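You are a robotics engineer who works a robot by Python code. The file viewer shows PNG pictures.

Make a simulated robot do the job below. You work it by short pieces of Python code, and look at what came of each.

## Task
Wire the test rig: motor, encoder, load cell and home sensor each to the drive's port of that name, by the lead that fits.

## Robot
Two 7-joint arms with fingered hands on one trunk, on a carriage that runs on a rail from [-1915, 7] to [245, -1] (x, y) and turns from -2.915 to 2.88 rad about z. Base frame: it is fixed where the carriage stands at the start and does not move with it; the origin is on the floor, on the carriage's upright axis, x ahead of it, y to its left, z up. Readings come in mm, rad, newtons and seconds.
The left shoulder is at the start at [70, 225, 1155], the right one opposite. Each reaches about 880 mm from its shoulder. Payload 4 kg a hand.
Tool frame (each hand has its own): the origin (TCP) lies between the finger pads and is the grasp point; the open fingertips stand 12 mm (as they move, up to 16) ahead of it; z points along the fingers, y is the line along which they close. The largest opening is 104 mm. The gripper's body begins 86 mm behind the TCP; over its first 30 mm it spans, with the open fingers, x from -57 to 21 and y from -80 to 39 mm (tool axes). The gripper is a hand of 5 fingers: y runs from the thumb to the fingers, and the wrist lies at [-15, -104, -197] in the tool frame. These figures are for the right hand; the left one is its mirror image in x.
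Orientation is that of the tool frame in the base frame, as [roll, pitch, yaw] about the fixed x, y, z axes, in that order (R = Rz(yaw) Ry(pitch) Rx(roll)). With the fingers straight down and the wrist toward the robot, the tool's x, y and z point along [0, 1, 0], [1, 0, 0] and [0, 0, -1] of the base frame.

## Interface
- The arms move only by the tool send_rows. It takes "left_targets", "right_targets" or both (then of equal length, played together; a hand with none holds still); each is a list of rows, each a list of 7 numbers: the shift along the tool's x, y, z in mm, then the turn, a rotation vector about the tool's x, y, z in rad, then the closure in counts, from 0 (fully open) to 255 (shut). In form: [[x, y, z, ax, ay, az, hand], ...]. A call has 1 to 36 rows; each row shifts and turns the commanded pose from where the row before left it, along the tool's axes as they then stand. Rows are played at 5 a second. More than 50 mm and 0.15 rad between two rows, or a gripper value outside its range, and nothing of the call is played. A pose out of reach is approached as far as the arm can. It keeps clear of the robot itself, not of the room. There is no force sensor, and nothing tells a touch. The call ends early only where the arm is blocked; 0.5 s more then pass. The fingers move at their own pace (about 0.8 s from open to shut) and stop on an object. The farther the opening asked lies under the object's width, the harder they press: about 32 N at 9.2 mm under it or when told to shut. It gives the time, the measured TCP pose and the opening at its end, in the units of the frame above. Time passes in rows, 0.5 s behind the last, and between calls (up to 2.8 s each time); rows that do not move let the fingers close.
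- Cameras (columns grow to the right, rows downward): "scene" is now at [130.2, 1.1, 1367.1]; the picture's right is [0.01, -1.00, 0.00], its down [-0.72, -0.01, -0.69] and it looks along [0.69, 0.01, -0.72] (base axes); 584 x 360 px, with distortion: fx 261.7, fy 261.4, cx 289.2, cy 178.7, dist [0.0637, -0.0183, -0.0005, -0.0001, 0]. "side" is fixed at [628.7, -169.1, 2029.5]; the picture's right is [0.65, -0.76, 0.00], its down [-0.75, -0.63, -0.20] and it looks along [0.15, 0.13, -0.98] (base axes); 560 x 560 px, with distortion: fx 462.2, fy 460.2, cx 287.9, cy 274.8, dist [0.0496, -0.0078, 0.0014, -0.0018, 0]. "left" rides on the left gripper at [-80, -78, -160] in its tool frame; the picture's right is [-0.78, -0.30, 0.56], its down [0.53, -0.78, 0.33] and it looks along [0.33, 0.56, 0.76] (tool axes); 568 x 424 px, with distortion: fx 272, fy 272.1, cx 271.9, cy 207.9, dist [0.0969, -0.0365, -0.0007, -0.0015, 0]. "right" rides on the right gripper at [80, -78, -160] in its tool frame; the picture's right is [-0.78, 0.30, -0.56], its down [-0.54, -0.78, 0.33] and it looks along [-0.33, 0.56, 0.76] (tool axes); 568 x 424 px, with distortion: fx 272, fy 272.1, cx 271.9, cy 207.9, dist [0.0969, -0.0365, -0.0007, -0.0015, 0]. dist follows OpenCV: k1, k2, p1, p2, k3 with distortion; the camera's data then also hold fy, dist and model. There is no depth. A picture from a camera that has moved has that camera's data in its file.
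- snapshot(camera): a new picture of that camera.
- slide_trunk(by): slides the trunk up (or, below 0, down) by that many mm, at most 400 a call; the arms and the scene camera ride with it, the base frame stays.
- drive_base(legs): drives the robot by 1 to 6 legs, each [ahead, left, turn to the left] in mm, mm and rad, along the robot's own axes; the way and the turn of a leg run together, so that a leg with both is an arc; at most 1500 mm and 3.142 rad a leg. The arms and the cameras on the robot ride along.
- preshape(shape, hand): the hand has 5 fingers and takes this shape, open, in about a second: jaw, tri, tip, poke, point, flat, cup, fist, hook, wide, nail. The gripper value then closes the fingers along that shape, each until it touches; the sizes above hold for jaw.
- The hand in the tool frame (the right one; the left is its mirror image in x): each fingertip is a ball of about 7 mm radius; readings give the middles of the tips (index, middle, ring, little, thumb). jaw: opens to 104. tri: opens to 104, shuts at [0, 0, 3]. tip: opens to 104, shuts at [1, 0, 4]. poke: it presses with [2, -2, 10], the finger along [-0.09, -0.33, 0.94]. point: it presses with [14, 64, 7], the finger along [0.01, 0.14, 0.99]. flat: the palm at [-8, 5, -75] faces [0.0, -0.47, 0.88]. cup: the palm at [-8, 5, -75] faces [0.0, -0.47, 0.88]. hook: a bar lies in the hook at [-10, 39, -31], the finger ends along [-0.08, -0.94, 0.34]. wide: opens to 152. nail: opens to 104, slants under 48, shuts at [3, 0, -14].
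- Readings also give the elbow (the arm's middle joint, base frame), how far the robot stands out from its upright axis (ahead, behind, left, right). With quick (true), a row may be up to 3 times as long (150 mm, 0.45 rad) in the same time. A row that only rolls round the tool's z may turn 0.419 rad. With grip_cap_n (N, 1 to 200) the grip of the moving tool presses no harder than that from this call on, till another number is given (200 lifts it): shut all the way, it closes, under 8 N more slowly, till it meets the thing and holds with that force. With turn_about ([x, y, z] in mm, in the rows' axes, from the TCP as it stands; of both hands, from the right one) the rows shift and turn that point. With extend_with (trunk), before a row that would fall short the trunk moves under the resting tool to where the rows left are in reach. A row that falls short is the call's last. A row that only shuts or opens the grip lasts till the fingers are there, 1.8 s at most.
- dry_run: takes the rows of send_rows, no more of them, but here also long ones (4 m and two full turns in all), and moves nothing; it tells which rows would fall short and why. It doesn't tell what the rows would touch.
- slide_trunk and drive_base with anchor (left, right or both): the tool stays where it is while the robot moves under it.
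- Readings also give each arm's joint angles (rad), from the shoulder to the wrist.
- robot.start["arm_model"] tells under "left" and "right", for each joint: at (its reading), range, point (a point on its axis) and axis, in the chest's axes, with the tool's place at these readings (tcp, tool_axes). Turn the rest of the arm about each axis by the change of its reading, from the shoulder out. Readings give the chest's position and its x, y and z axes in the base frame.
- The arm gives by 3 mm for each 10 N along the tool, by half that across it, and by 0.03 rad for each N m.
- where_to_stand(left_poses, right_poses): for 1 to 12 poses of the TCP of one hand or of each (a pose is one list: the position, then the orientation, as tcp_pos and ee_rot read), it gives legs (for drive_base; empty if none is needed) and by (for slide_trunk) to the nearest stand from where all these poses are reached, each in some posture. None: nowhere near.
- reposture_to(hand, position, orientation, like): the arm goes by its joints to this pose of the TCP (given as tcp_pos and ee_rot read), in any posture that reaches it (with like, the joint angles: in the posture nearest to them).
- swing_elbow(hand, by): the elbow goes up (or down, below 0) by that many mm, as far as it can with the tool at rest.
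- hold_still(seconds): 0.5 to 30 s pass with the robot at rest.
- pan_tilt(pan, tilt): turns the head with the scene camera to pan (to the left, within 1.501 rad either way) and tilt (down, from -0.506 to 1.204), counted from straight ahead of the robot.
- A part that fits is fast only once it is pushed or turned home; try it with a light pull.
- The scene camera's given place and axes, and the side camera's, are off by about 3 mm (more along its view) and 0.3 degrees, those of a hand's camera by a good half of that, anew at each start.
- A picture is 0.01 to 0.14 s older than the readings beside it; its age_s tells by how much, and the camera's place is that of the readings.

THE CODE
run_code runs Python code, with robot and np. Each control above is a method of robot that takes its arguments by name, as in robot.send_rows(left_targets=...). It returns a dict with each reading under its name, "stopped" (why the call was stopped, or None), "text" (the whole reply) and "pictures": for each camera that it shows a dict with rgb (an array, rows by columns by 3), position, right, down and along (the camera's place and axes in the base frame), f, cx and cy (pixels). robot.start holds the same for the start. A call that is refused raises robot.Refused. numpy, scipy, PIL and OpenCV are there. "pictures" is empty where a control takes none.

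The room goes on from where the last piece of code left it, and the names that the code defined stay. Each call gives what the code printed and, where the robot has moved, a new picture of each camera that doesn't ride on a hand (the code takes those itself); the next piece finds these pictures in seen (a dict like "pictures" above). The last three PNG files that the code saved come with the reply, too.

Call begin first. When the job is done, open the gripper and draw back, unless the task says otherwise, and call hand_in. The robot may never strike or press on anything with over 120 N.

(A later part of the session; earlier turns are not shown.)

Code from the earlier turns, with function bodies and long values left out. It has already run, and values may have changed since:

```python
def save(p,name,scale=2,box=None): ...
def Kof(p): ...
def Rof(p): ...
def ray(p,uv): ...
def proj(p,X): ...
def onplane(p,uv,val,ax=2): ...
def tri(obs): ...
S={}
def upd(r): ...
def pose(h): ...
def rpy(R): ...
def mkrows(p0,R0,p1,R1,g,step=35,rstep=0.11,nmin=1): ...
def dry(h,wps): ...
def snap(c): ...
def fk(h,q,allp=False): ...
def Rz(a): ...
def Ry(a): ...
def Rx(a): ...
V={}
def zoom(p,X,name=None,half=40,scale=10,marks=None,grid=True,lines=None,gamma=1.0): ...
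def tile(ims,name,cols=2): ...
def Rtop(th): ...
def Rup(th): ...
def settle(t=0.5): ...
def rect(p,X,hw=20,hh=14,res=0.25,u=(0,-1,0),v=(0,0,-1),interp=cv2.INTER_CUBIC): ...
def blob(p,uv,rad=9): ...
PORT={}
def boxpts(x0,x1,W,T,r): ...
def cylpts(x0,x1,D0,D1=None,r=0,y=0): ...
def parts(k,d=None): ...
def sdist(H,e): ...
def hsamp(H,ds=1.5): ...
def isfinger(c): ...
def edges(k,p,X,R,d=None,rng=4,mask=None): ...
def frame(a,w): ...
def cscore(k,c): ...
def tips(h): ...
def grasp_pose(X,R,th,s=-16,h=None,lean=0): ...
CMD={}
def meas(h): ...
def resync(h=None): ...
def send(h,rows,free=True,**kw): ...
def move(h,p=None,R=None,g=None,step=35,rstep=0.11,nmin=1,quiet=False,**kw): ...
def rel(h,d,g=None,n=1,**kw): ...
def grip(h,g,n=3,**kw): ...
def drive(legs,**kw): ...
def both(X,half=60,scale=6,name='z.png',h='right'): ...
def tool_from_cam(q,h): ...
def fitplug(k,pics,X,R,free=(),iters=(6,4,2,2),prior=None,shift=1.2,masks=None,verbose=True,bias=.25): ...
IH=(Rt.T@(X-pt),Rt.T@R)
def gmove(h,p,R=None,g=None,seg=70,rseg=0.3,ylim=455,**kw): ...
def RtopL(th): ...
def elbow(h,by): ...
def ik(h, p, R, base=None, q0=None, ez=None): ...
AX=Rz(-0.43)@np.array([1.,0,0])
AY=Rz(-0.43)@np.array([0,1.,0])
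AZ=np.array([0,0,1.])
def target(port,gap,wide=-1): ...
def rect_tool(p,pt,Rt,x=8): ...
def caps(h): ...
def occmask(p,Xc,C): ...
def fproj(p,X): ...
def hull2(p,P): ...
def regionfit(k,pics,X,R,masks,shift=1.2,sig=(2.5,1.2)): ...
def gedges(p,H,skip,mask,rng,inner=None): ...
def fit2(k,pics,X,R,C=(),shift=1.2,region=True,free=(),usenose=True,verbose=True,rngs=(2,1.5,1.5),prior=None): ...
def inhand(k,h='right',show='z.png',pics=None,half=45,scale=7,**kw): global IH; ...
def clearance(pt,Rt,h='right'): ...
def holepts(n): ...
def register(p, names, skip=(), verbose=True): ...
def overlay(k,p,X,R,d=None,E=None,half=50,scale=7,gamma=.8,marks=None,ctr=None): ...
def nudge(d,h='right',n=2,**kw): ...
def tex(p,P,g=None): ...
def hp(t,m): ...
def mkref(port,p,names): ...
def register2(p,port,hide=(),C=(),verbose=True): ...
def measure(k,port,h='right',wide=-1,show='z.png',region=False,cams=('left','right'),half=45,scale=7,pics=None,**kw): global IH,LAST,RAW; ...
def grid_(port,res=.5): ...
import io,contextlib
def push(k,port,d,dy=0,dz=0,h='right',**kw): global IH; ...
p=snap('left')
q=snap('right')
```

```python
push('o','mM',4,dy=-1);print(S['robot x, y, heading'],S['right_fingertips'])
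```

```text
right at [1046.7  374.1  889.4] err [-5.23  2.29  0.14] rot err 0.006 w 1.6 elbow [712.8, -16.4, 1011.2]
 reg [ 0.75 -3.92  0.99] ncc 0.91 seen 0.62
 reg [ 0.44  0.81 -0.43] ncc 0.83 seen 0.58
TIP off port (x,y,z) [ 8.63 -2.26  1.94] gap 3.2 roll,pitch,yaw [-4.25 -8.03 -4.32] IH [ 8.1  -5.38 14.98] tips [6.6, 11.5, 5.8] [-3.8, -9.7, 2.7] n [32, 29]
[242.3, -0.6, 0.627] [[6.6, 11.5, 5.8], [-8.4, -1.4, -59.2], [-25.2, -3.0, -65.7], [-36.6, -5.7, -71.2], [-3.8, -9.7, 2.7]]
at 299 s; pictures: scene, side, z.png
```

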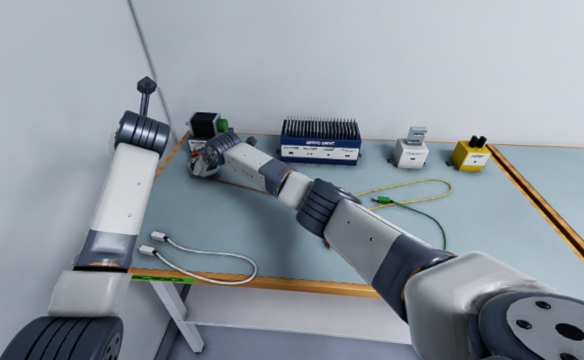

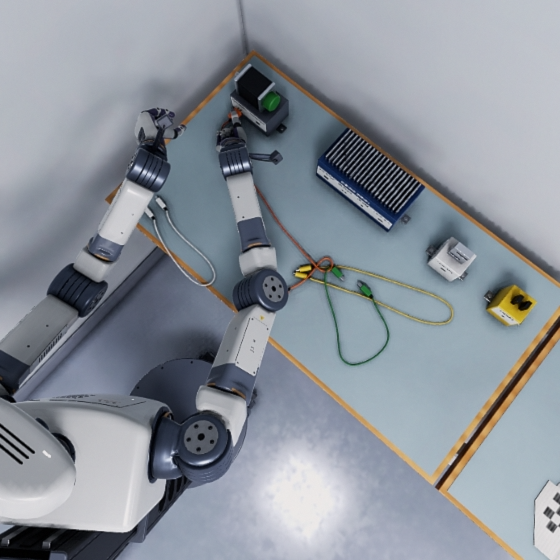

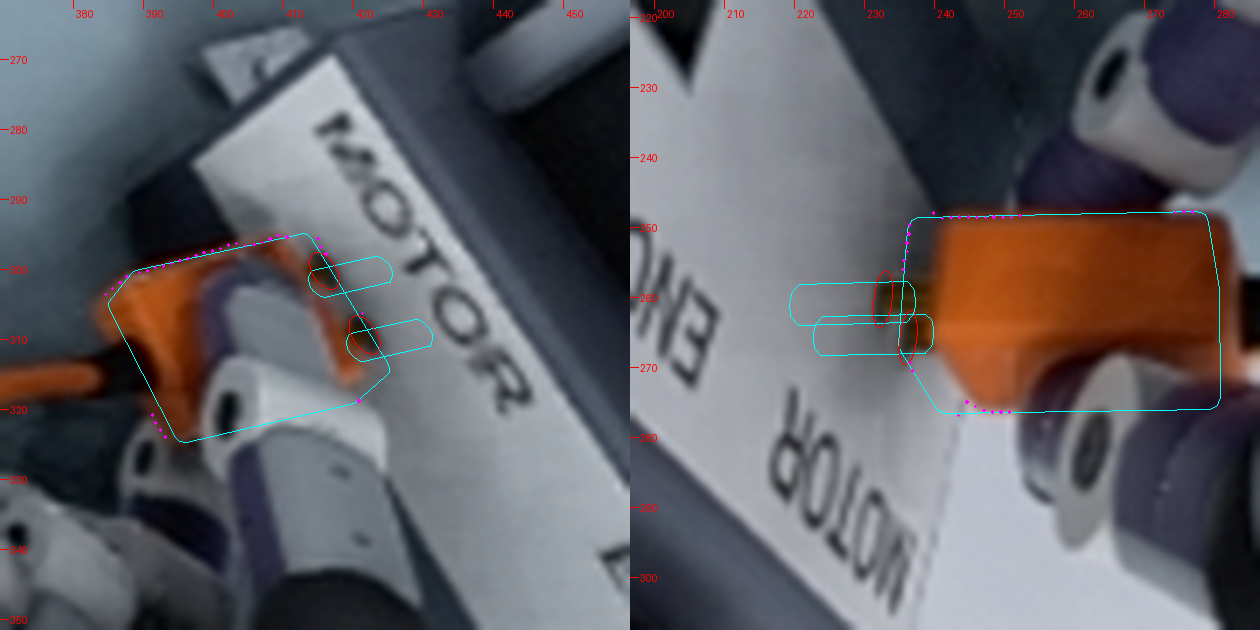

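```python
nudge((-5,0,0),n=3)
grip('right',255,n=4,grip_cap_n=3)
pt,Rt=CMD['right'];Xg=PORT['mM']-AX*6;IH=(Rt.T@(Xg-pt),Rt.T@frame(AX,-AY))
measure('o','mM',usenose=False,region=True);print(pose('right')[0]-CMD['right'][0],S['robot x, y, heading'])
```

```text
right at [1046.7  373.8  889.5] err [-0.23  1.96  0.24] rot err 0.004 w 1.0 elbow [717.4, -17.8, 1011.6]
right width 1.1 tips [0.5, 10.7, 4.8] [-9.0, -2.8, -54.7] [-3.9, -13.3, 3.2]
 reg [ 1.33 -2.93  1.3 ] ncc 0.92 seen 0.64
 reg [ 1.42  0.52 -0.43] ncc 0.82 seen 0.64
TIP off port (x,y,z) [ 5.53 -0.51 -0.07] gap 6.5 roll,pitch,yaw [-2.36  0.28 -0.63] IH [ 8.65 -5.31 16.95] tips [0.5, 10.7, 4.8] [-3.9, -13.3, 3.2] n [39, 32]
[ 0.67 -0.34  0.44] [242.3, -0.6, 0.625]
at 303 s; pictures: scene, side, z.png
```

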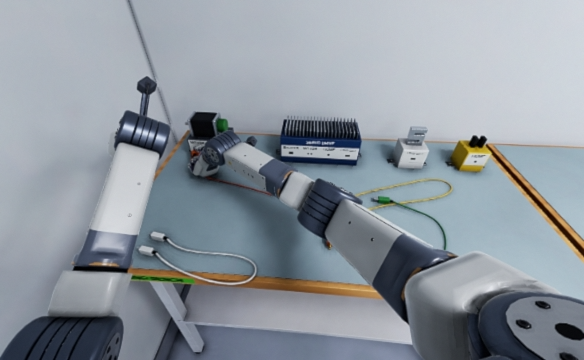

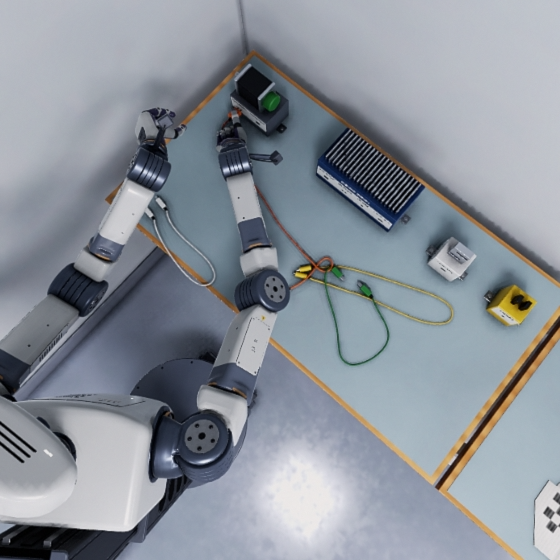

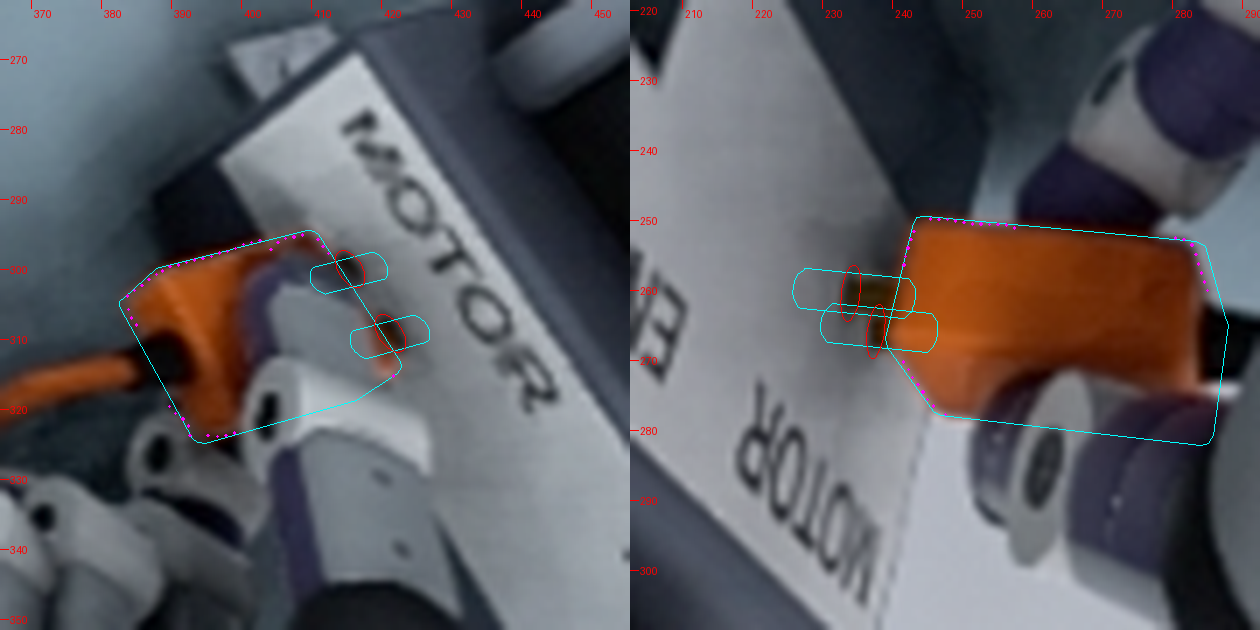

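```python
def seat(k,port,gap,h='right',wide=-1):
    global IH
    pt,Rt=CMD[h];IH=(Rt.T@(PORT[port]-AX*gap-pt),Rt.T@frame(AX,wide*AY))
def look(port,half=40,scale=7,cams=('left','right'),back=12):
    return [zoom(snap(c),PORT[port]-AX*back,half=half,scale=scale,gamma=.7,marks=[PORT[port]]) for c in cams]
grip('right',255,n=4,grip_cap_n=200)
ims=[]
for d in(6,6):
    nudge((d,0,0),n=4);print(S['right_fingertips'][0],S['right_fingertips'][4],S['robot x, y, heading']);ims+=look('mM')
tile(ims,'z.png')
```

```text
right width 0.7 tips [0.2, 9.4, 5.2] [-8.2, -3.2, -58.4] [-4.1, -12.0, 3.5]
right at [1050.3  371.1  888.9] err [-2.63 -0.7  -0.36] rot err 0.004 w 0.0 elbow [714.2, -15.5, 1010.4]
[0.7, 10.8, 5.4] [-6.0, -10.3, 2.7] [242.3, -0.6, 0.627]
right at [1050.3  371.7  890.3] err [-8.63 -0.05  1.04] rot err 0.008 w 0.8 elbow [715.8, -13.5, 1015.7]
[1.7, 13.2, 6.0] [-6.6, -7.4, 2.4] [242.3, -0.6, 0.627]
at 310 s; pictures: scene, side, z.png
```

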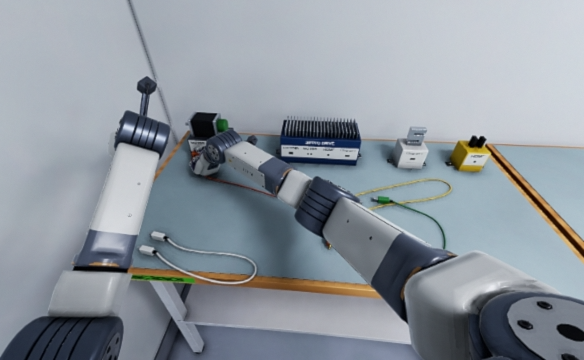

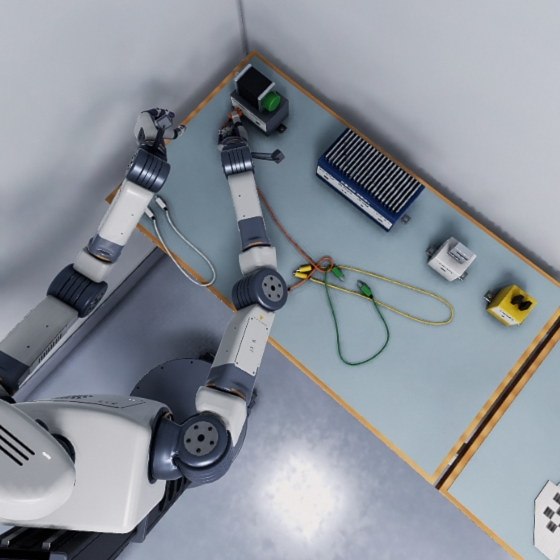

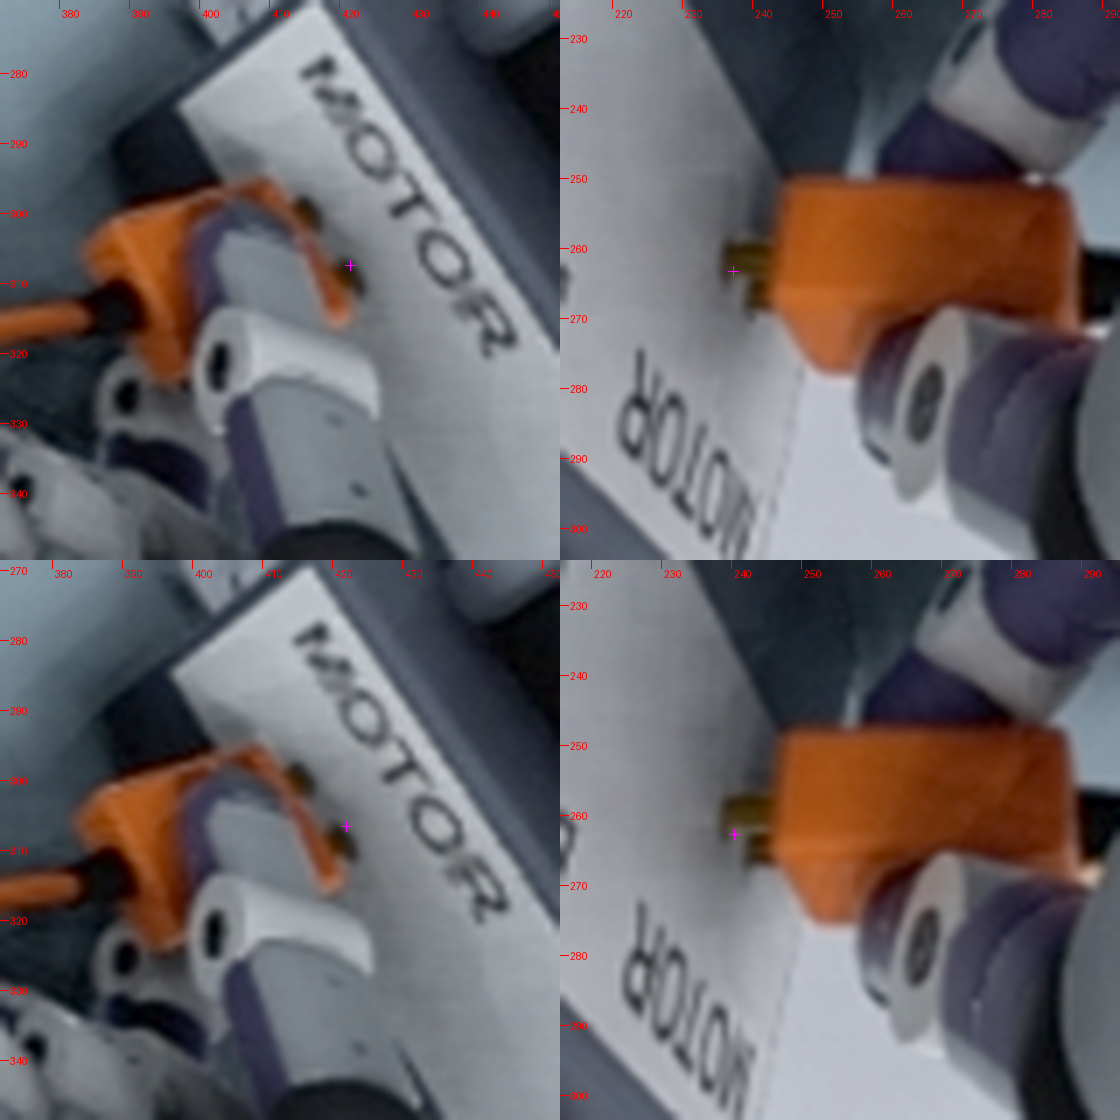

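```python
ims=[]
nudge((-2,0,2),n=3);print(S['right_fingertips'][0],S['right_fingertips'][4]);ims+=look('mM',half=35,scale=6)
nudge((0,0,2),n=3);print(S['right_fingertips'][0],S['right_fingertips'][4]);ims+=look('mM',half=35,scale=6)
nudge((0,2,-1),n=3);print(S['right_fingertips'][0],S['right_fingertips'][4]);ims+=look('mM',half=35,scale=6)
nudge((0,-4,0),n=3);print(S['right_fingertips'][0],S['right_fingertips'][4]);ims+=look('mM',half=35,scale=6)
nudge((0,2,0),n=3)
tile(ims,'z.png',4)
```

```text
right at [1051.   371.9  891.6] err [-5.93  0.13  0.34] rot err 0.007 w 0.6 elbow [712.6, -15.0, 1017.1]
[0.4, 13.8, 5.8] [-6.6, -7.4, 2.4]
right at [1052.5  370.9  892.2] err [-4.43 -0.87 -1.06] rot err 0.005 w 1.5 elbow [714.1, -15.2, 1014.5]
[-0.6, 15.6, 5.8] [-6.7, -5.8, 0.9]
right at [1052.5  371.1  892.1] err [-4.45 -2.67 -0.16] rot err 0.008 w 1.8 elbow [717.4, -13.3, 1015.3]
[-0.4, 14.4, 5.1] [-6.7, -5.8, 0.9]
right at [1052.5  370.7  892.2] err [-4.42  0.93 -0.06] rot err 0.008 w 1.8 elbow [717.9, -17.1, 1017.0]
[-0.4, 14.4, 5.1] [-6.7, -5.8, 0.9]
right at [1052.5  370.8  892.1] err [-4.43 -0.97 -0.16] rot err 0.007 w 1.8 elbow [718.9, -10.9, 1017.2]
at 314 s; pictures: scene, side, z.png
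```

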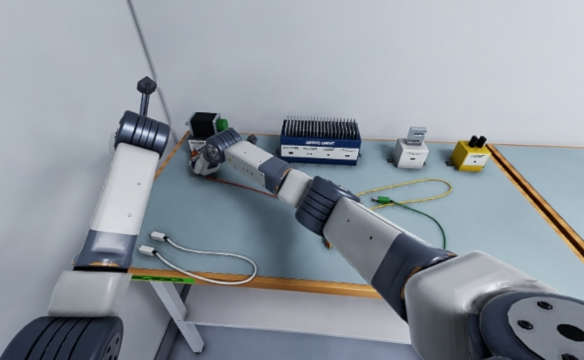

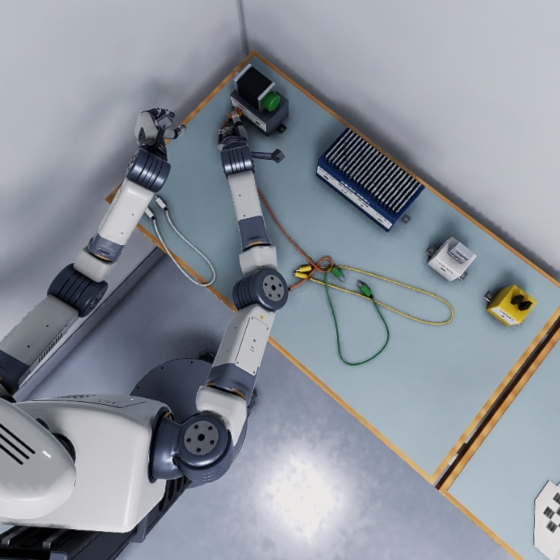

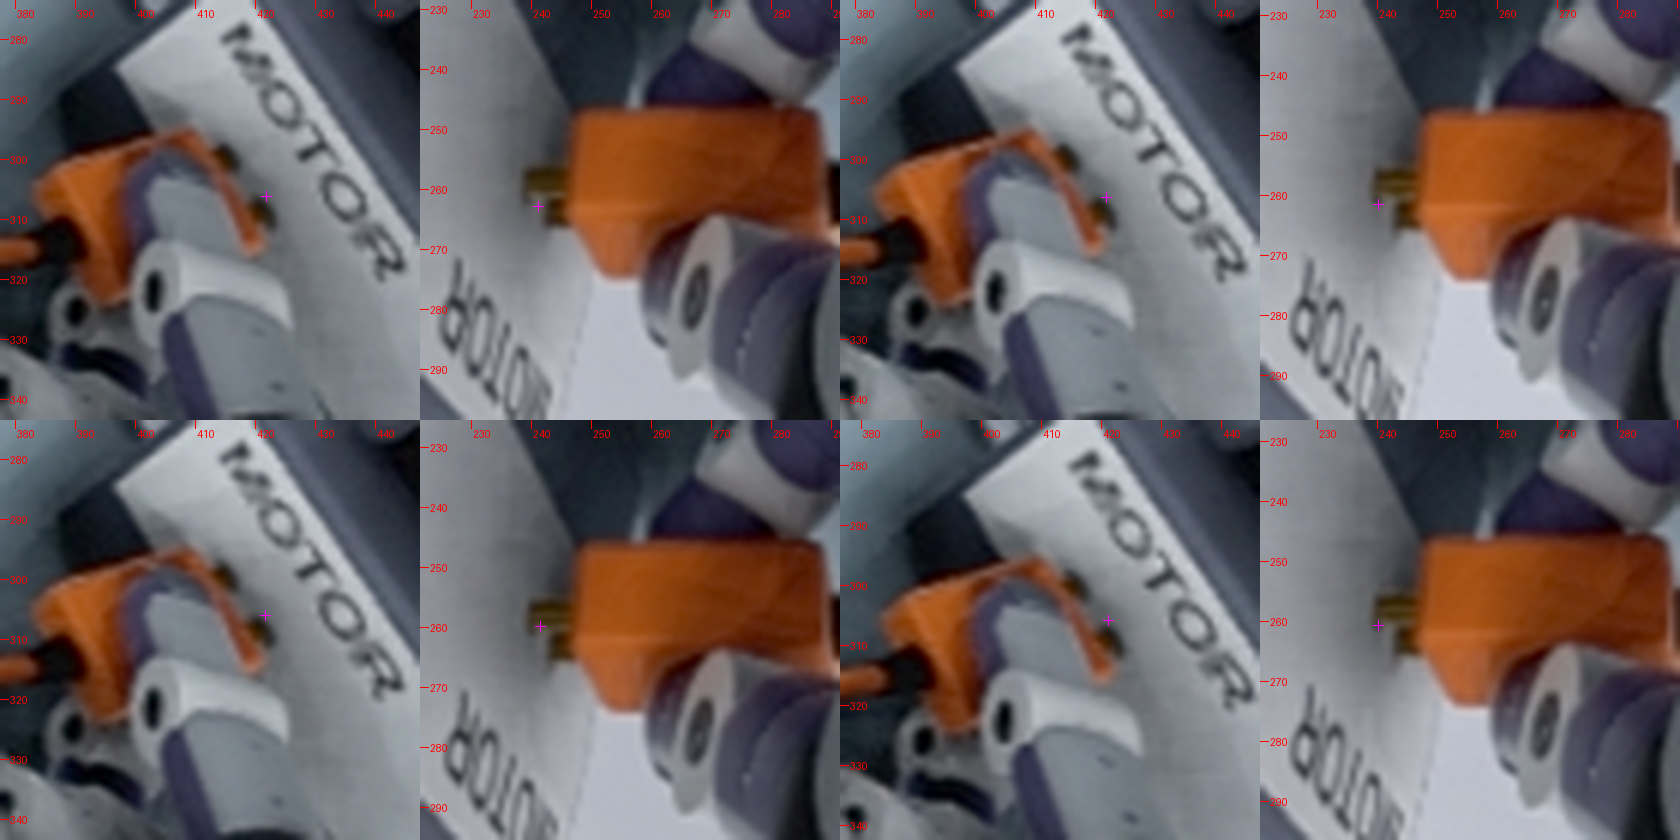

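```python
nudge((-5,0,-3),n=3)
grip('right',255,n=4,grip_cap_n=3)
seat('o','mM',6);_,_,i1=measure('o','mM',usenose=False,region=True,show=None)
nudge((-3,0,0),n=3)
seat('o','mM',7);_,_,i2=measure('o','mM',usenose=False,region=True,show=None)
tile(i1+i2,'z.png')
```

```text
right at [1050.6  370.9  891.6] err [-1.33 -0.91  2.34] rot err 0.004 w 1.8 elbow [718.4, -13.9, 1014.2]
right width 0.0 tips [0.8, 12.0, 6.7] [-8.1, -1.8, -58.4] [-4.7, -12.4, 3.1]
 reg [ 0.52 -3.1   0.12] ncc 0.92 seen 0.66
 reg [ 1.1   1.31 -0.82] ncc 0.80 seen 0.63
TIP off port (x,y,z) [ 6.61  1.43 -0.8 ] gap 5.4 roll,pitch,yaw [-1.06 -0.21  1.33] IH [ 4.94 -3.86 15.37] tips [-0.7, 11.8, 6.3] [-5.0, -12.1, 4.5] n [41, 44]
right at [1048.9  372.5  889.7] err [-0.03  0.67  0.44] rot err 0.004 w 0.0 elbow [714.0, -17.5, 1009.5]
 reg [ 0.48 -3.09  0.07] ncc 0.92 seen 0.66
 reg [-0.15  0.9  -0.57] ncc 0.82 seen 0.66
TIP off port (x,y,z) [ 6.44  1.26 -0.76] gap 5.6 roll,pitch,yaw [-0.41  0.03  1.08] IH [ 7.01 -4.34 17.24] tips [-0.1, 10.7, 5.9] [-5.0, -12.1, 4.5] n [38, 41]
at 318 s; pictures: scene, side, z.png
```

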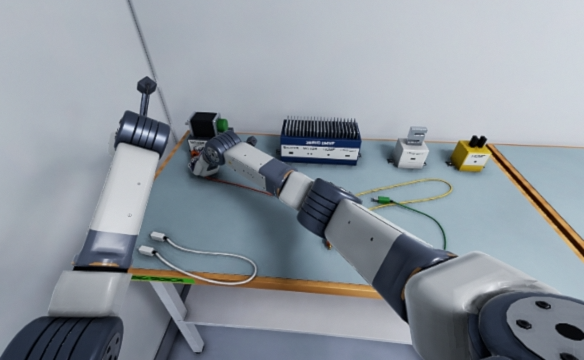

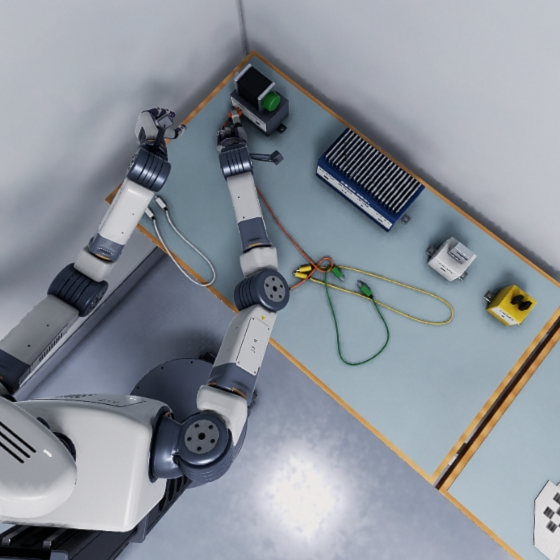

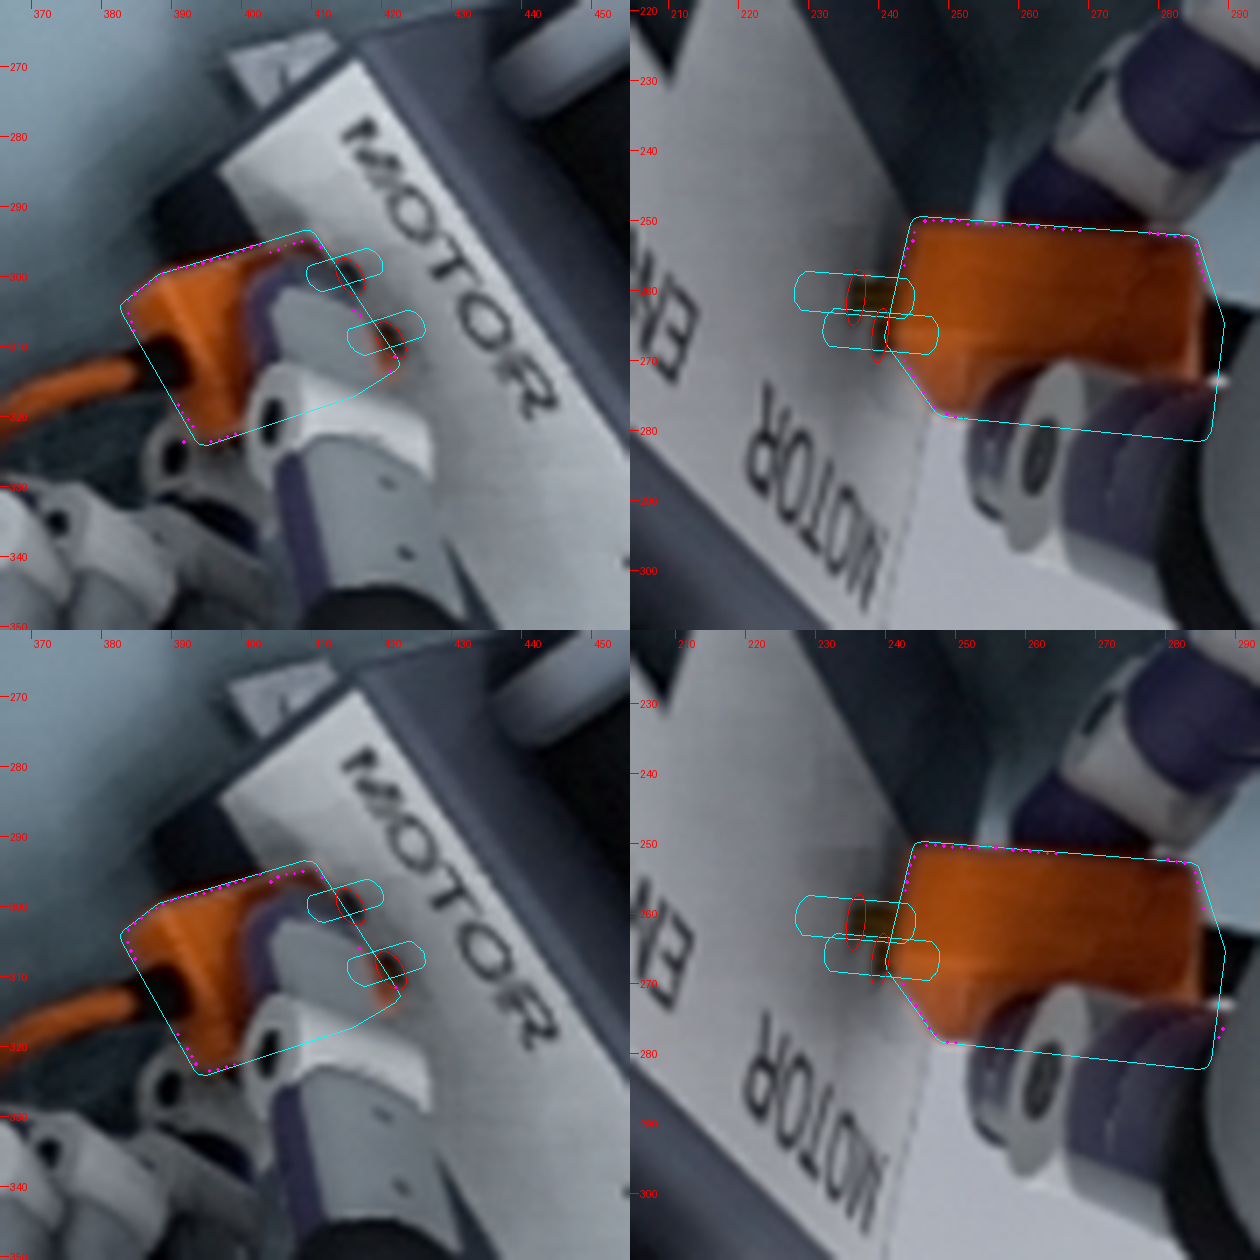

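```python
nudge((-4,0,0),n=3)
seat('o','mM',7);_,_,i2=measure('o','mM',usenose=False,region=True)
```

```text
right at [1047.   370.6  890. ] err [ 2.07 -1.26  0.74] rot err 0.004 w 0.0 elbow [715.8, -22.4, 1010.6]
 reg [ 1.04 -3.78  0.76] ncc 0.92 seen 0.67
 reg [1.66 1.4  0.2 ] ncc 0.82 seen 0.66
TIP off port (x,y,z) [ 6.16  1.4  -1.87] gap 5.8 roll,pitch,yaw [0.04 3.82 2.89] IH [ 9.88 -4.54 19.7 ] tips [-0.1, 10.7, 5.9] [-4.3, -11.8, 3.8] n [39, 34]
at 320 s; pictures: scene, side, z.png
```

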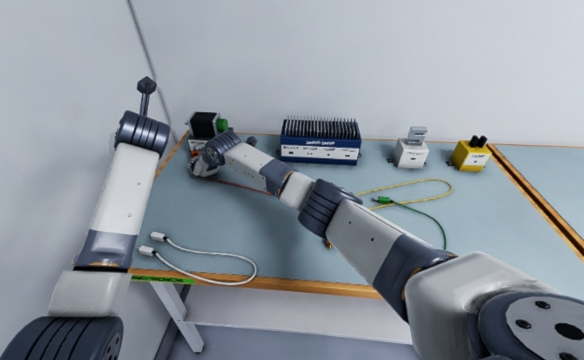

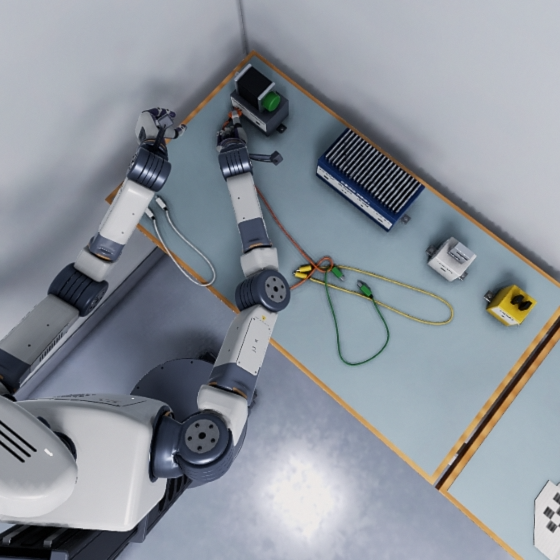

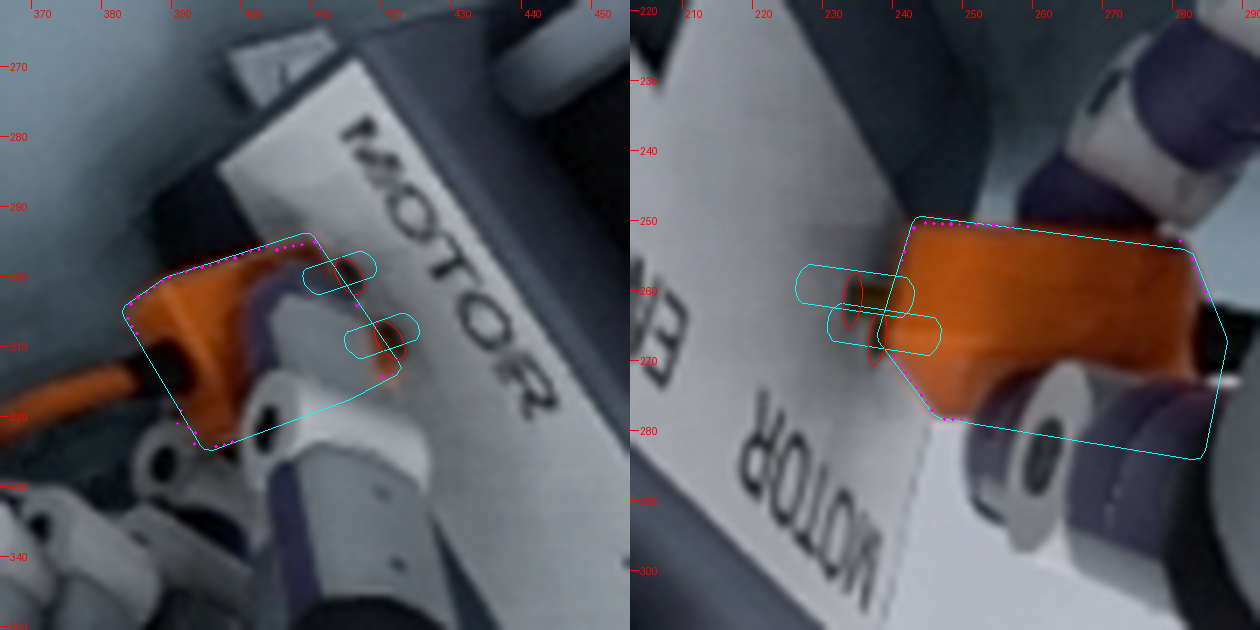

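```python
nudge((2,0,0))
grip('right',203,n=4)
nudge((-21,0,1),n=5)
settle()
pics=[register2(snap(c),'mM',C=caps('right')) for c in('left','right')]
X,R,d,pp,E=fit2('o',pics,PORT['mM']-AX*6,frame(AX,-AY),caps('right'),shift=.15,usenose=False)
print('gap',(PORT['mM']-X)@AX, tips('right')[[0,4]]-X)
tile([overlay('o',p,X,R,d,e,half=45,scale=7,marks=tips('right')) for p,e in zip(pp,E)]+[zoom(p,X-R[:,0]*12,half=45,scale=7,gamma=.6) for p in pp],'z.png')
```

```text
right at [1047.   370.5  889.8] err [ 0.07 -1.34  0.54] rot err 0.004 w 0.0 elbow [715.8, -22.4, 1010.6]
right width 20.0 tips [-0.1, 17.8, 4.3] [-8.7, -2.7, -47.9] [-0.3, -18.8, 2.9]
right at [1027.3  370.6  890.3] err [ 1.37 -1.4   0.04] rot err 0.002 w 21.4 elbow [717.3, -36.4, 997.8]
 reg [ 1.15 -3.84  0.62] ncc 0.90 seen 1.00
 reg [1.   0.31 0.06] ncc 0.71 seen 1.00
o X [1066.06  377.91  891.39] axis [1.   0.01 0.06] wide [ 0.   -1.    0.01] {} n [[42, 0, 0], [71, 0, 0]] bias [-0.14 -0.33] sh [0.04 0.04]
gap 5.977370508277265 [[-39.46  -2.4  -19.12]
 [-35.77  -4.94  16.71]]
at 327 s; pictures: scene, side, z.png
```

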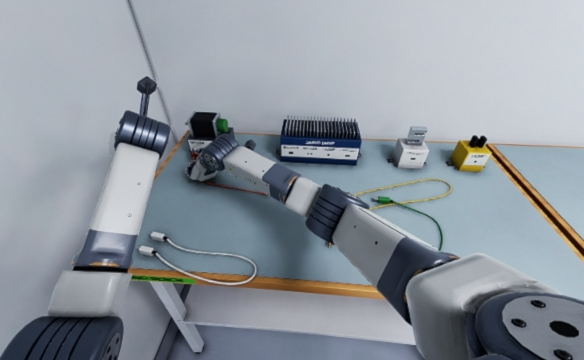

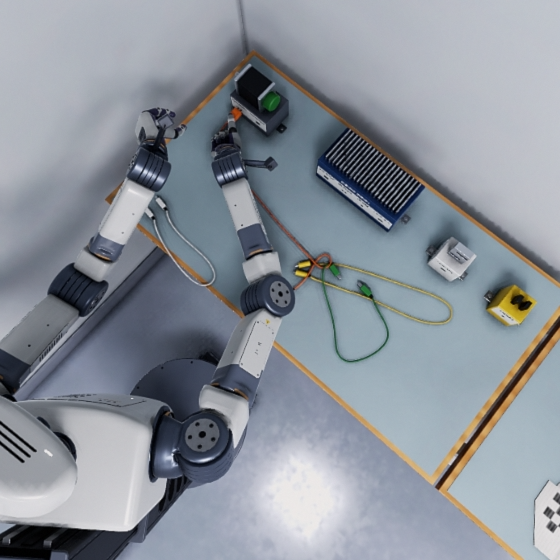

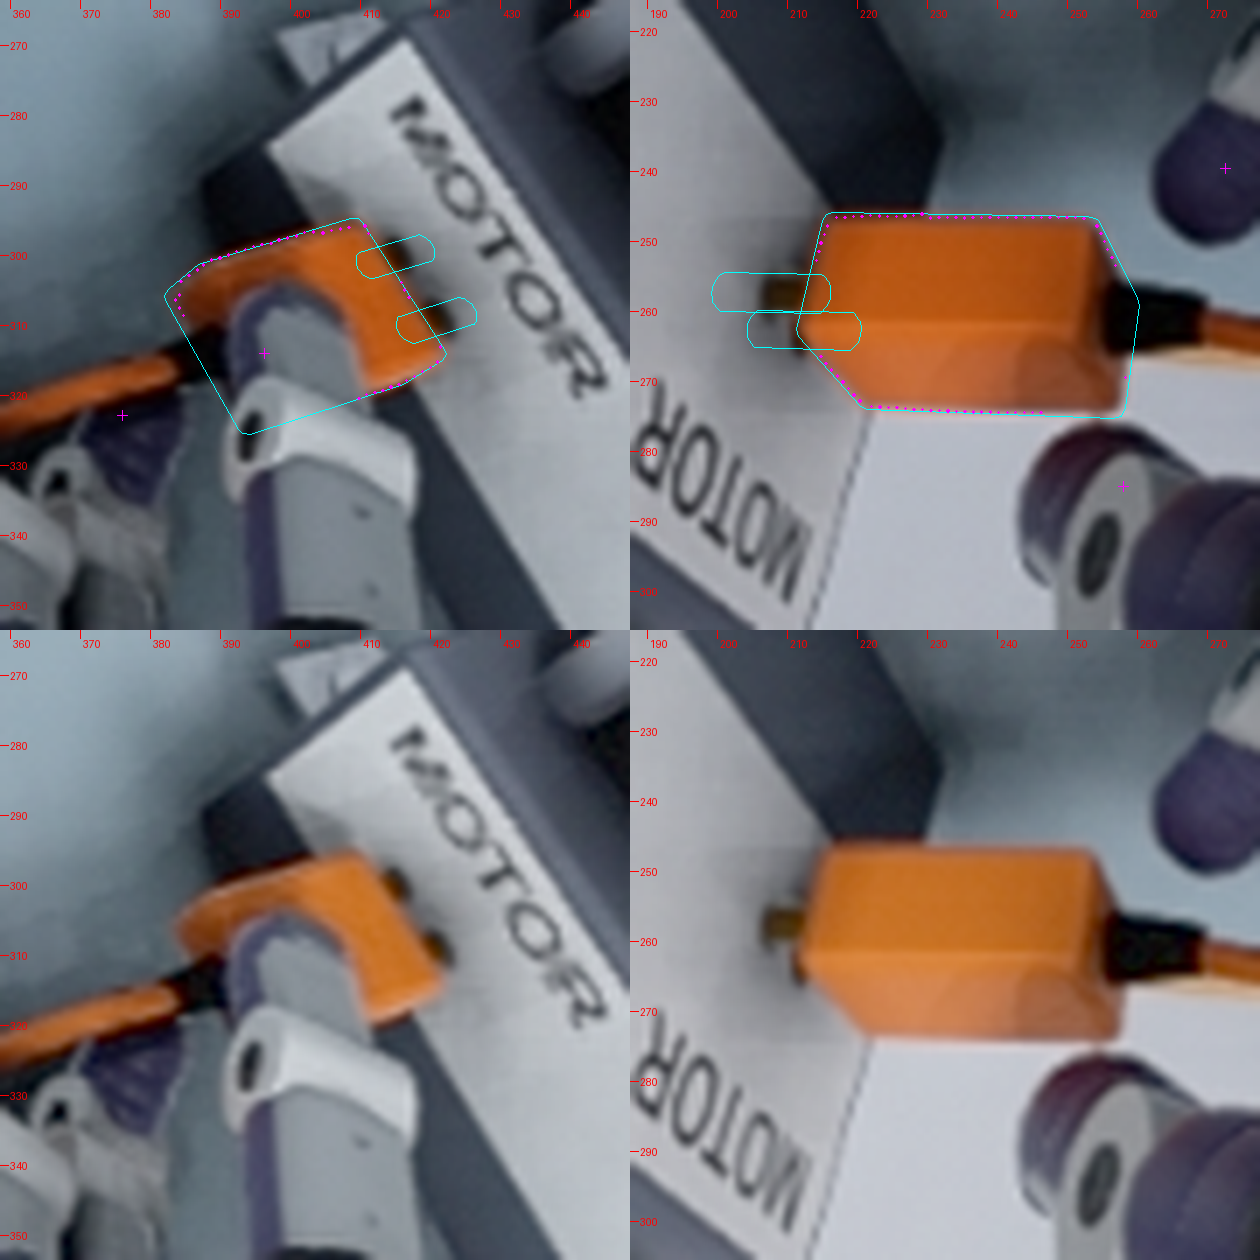

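```python
Rb=Rz(-.43)@Rx(85)@Rtop(45)
mid=tips('right')[[0,4]].mean(0);off=pose('right')[0]-CMD['right'][0];print(mid,off)
c=PORT['mM']-AX*44+[0,0,-1.5]
move('right',c-Rb@np.array([0,0,3.6]),Rb,step=2,rstep=.04,free=False);print(clearance(*CMD['right']))
grip('right',255,n=4,grip_cap_n=8)
ims=look('mM',half=40,scale=6,back=20);print(tips('right')[[0,4]]-PORT['mM'])
for d in(5,5,5):
    nudge((d,0,.5),n=4);print(S['right_fingertips'][0],S['right_fingertips'][4]);ims+=look('mM',half=40,scale=6,back=20)
tile(ims,'z.png',4)
```

```text
[1028.44  374.24  890.19] [ 0.07 -0.1  -0.66]
right at [1026.2  375.1  892.1] err [ 0.73 -0.61  0.88] rot err 0.007 w 20.0 elbow [713.4, -19.6, 1005.1]
7.013318327127422
right width 6.3 tips [1.2, 12.2, 3.2] [-9.0, -3.4, -54.9] [0.2, -4.4, 3.0]
[[-42.51  -2.21 -12.88]
 [-43.35  -0.15   3.61]]
right at [1027.4  376.4  889.8] err [-3.07  0.72 -1.92] rot err 0.004 w 6.7 elbow [714.2, -19.0, 1008.3]
[1.2, 12.2, 3.2] [-0.9, -3.1, 2.1]
right at [1029.2  376.2  892.7] err [-6.27  0.56  0.48] rot err 0.007 w 7.3 elbow [715.2, -16.9, 1008.2]
[0.1, 14.2, 3.5] [-2.2, -3.0, 2.4]
right at [1030.9  376.7  892.3] err [-9.57  1.1  -0.42] rot err 0.010 w 7.4 elbow [712.3, -13.6, 1012.7]
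[-0.3, 14.0, 2.3] [-3.4, -2.1, 2.1]
at 337 s; pictures: scene, side, z.png
```

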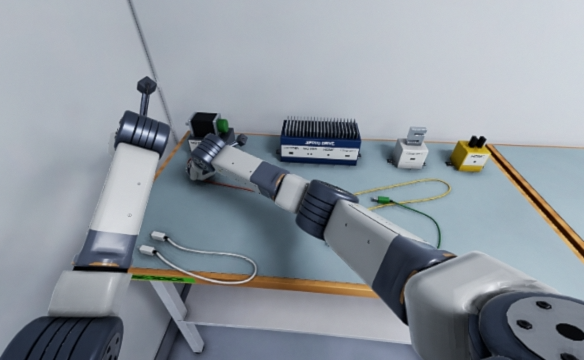

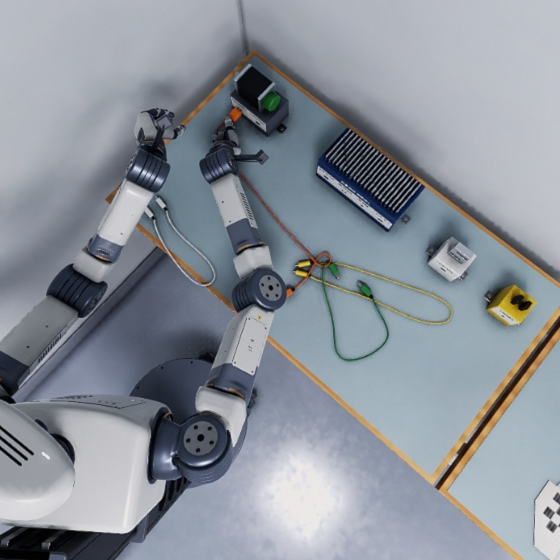

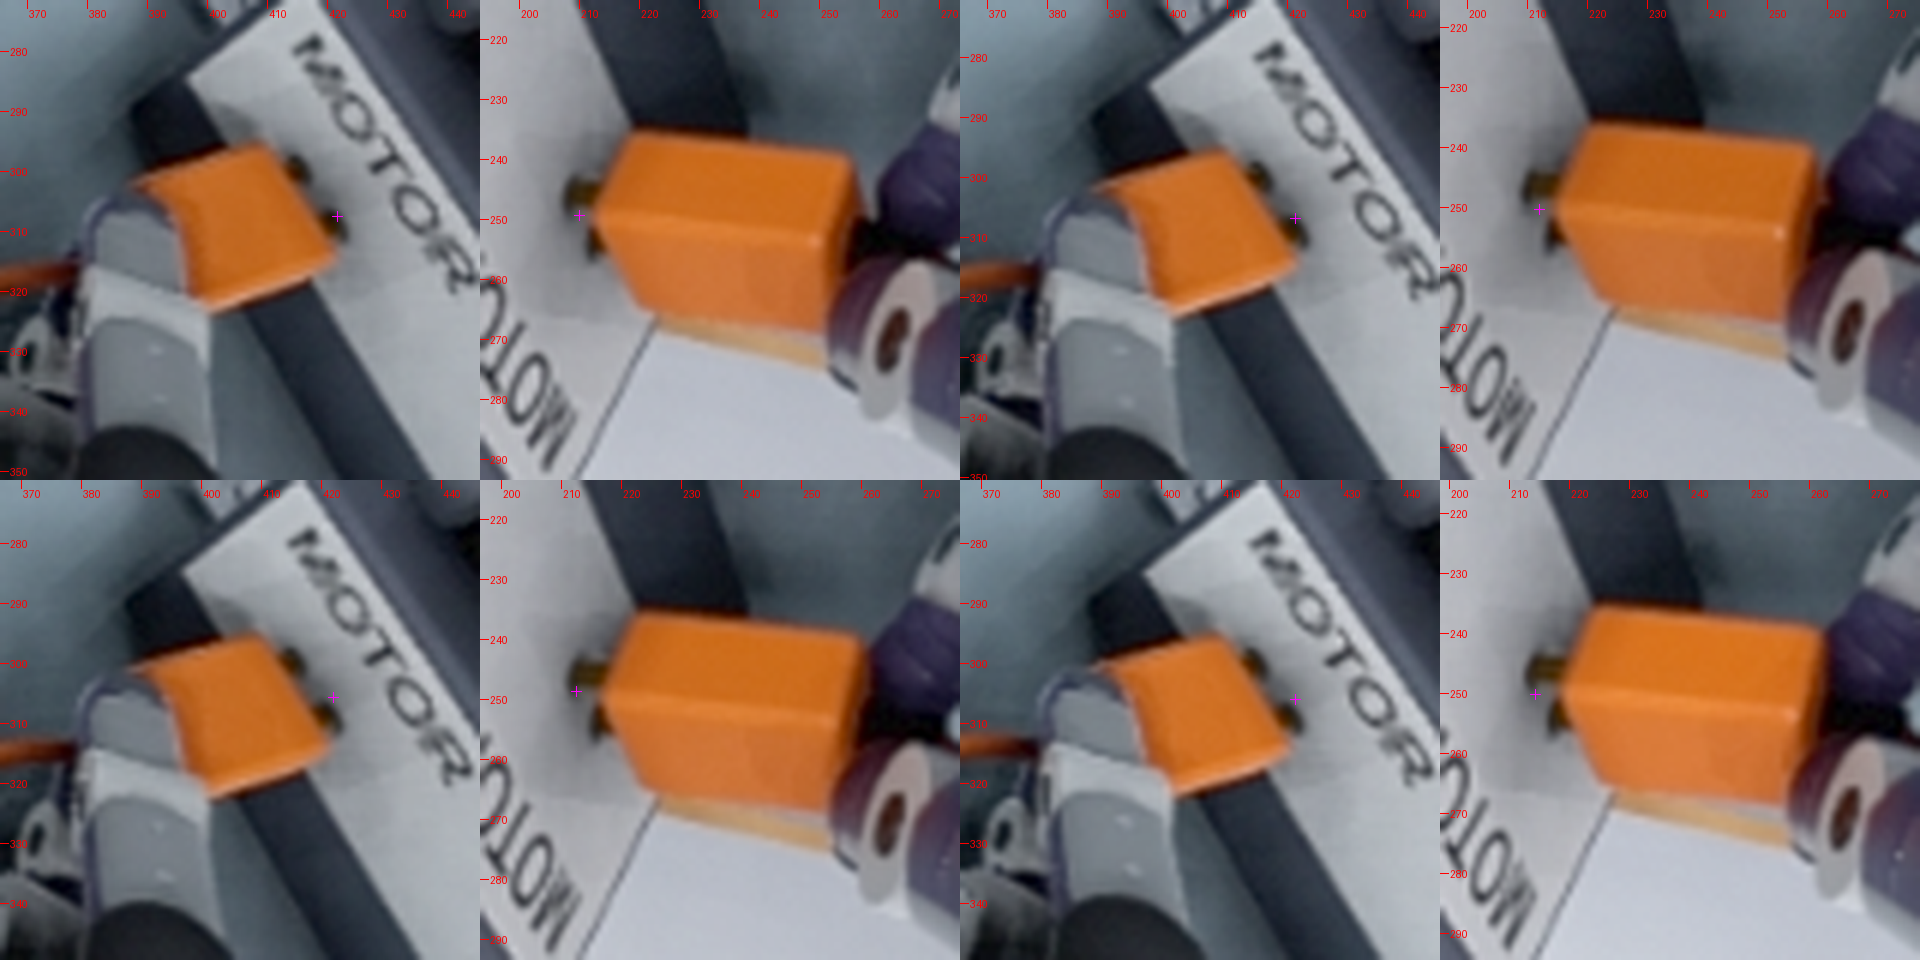

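```python
nudge((-6,0,0),n=3)
ims=[]
for i in range(4):
    nudge((0.5,0,2.5),n=4);t=tips('right')[[0,4]];print(t.mean(0)-PORT['mM'],S['right_fingertips'][0],S['right_fingertips'][4]);ims+=look('mM',half=40,scale=6,back=20)
tile(ims,'z.png',4)
```

```text
right at [1030.1  376.5  892.7] err [-4.37  0.85 -0.02] rot err 0.006 w 7.4 elbow [715.0, -16.9, 1009.1]
right at [1030.5  377.6  894.8] err [-4.47  1.96 -0.42] rot err 0.006 w 7.4 elbow [714.9, -15.7, 1011.4]
[-40.95   1.4   -3.58] [-0.3, 14.0, 2.3] [-2.0, -2.6, 1.7]
right at [1030.6  376.4  896.2] err [-4.87  0.76 -1.52] rot err 0.005 w 7.4 elbow [716.9, -16.2, 1012.7]
[-40.92   0.35  -2.19] [-0.3, 14.0, 2.3] [-2.3, -2.6, 1.8]
right at [1029.2  376.8  898.6] err [-6.77  1.17 -1.62] rot err 0.009 w 7.4 elbow [716.9, -16.2, 1012.7]
[-42.33   0.73   0.2 ] [-0.3, 14.0, 2.3] [-2.3, -2.6, 1.8]
right at [1030.8  376.9  898.8] err [-5.67  1.27 -3.92] rot err 0.012 w 7.6 elbow [714.8, -16.0, 1013.4]
[-40.64   0.92  -0.32] [-0.4, 15.3, 2.7] [-2.3, -2.5, 1.8]
at 343 s; pictures: scene, side, z.png
```

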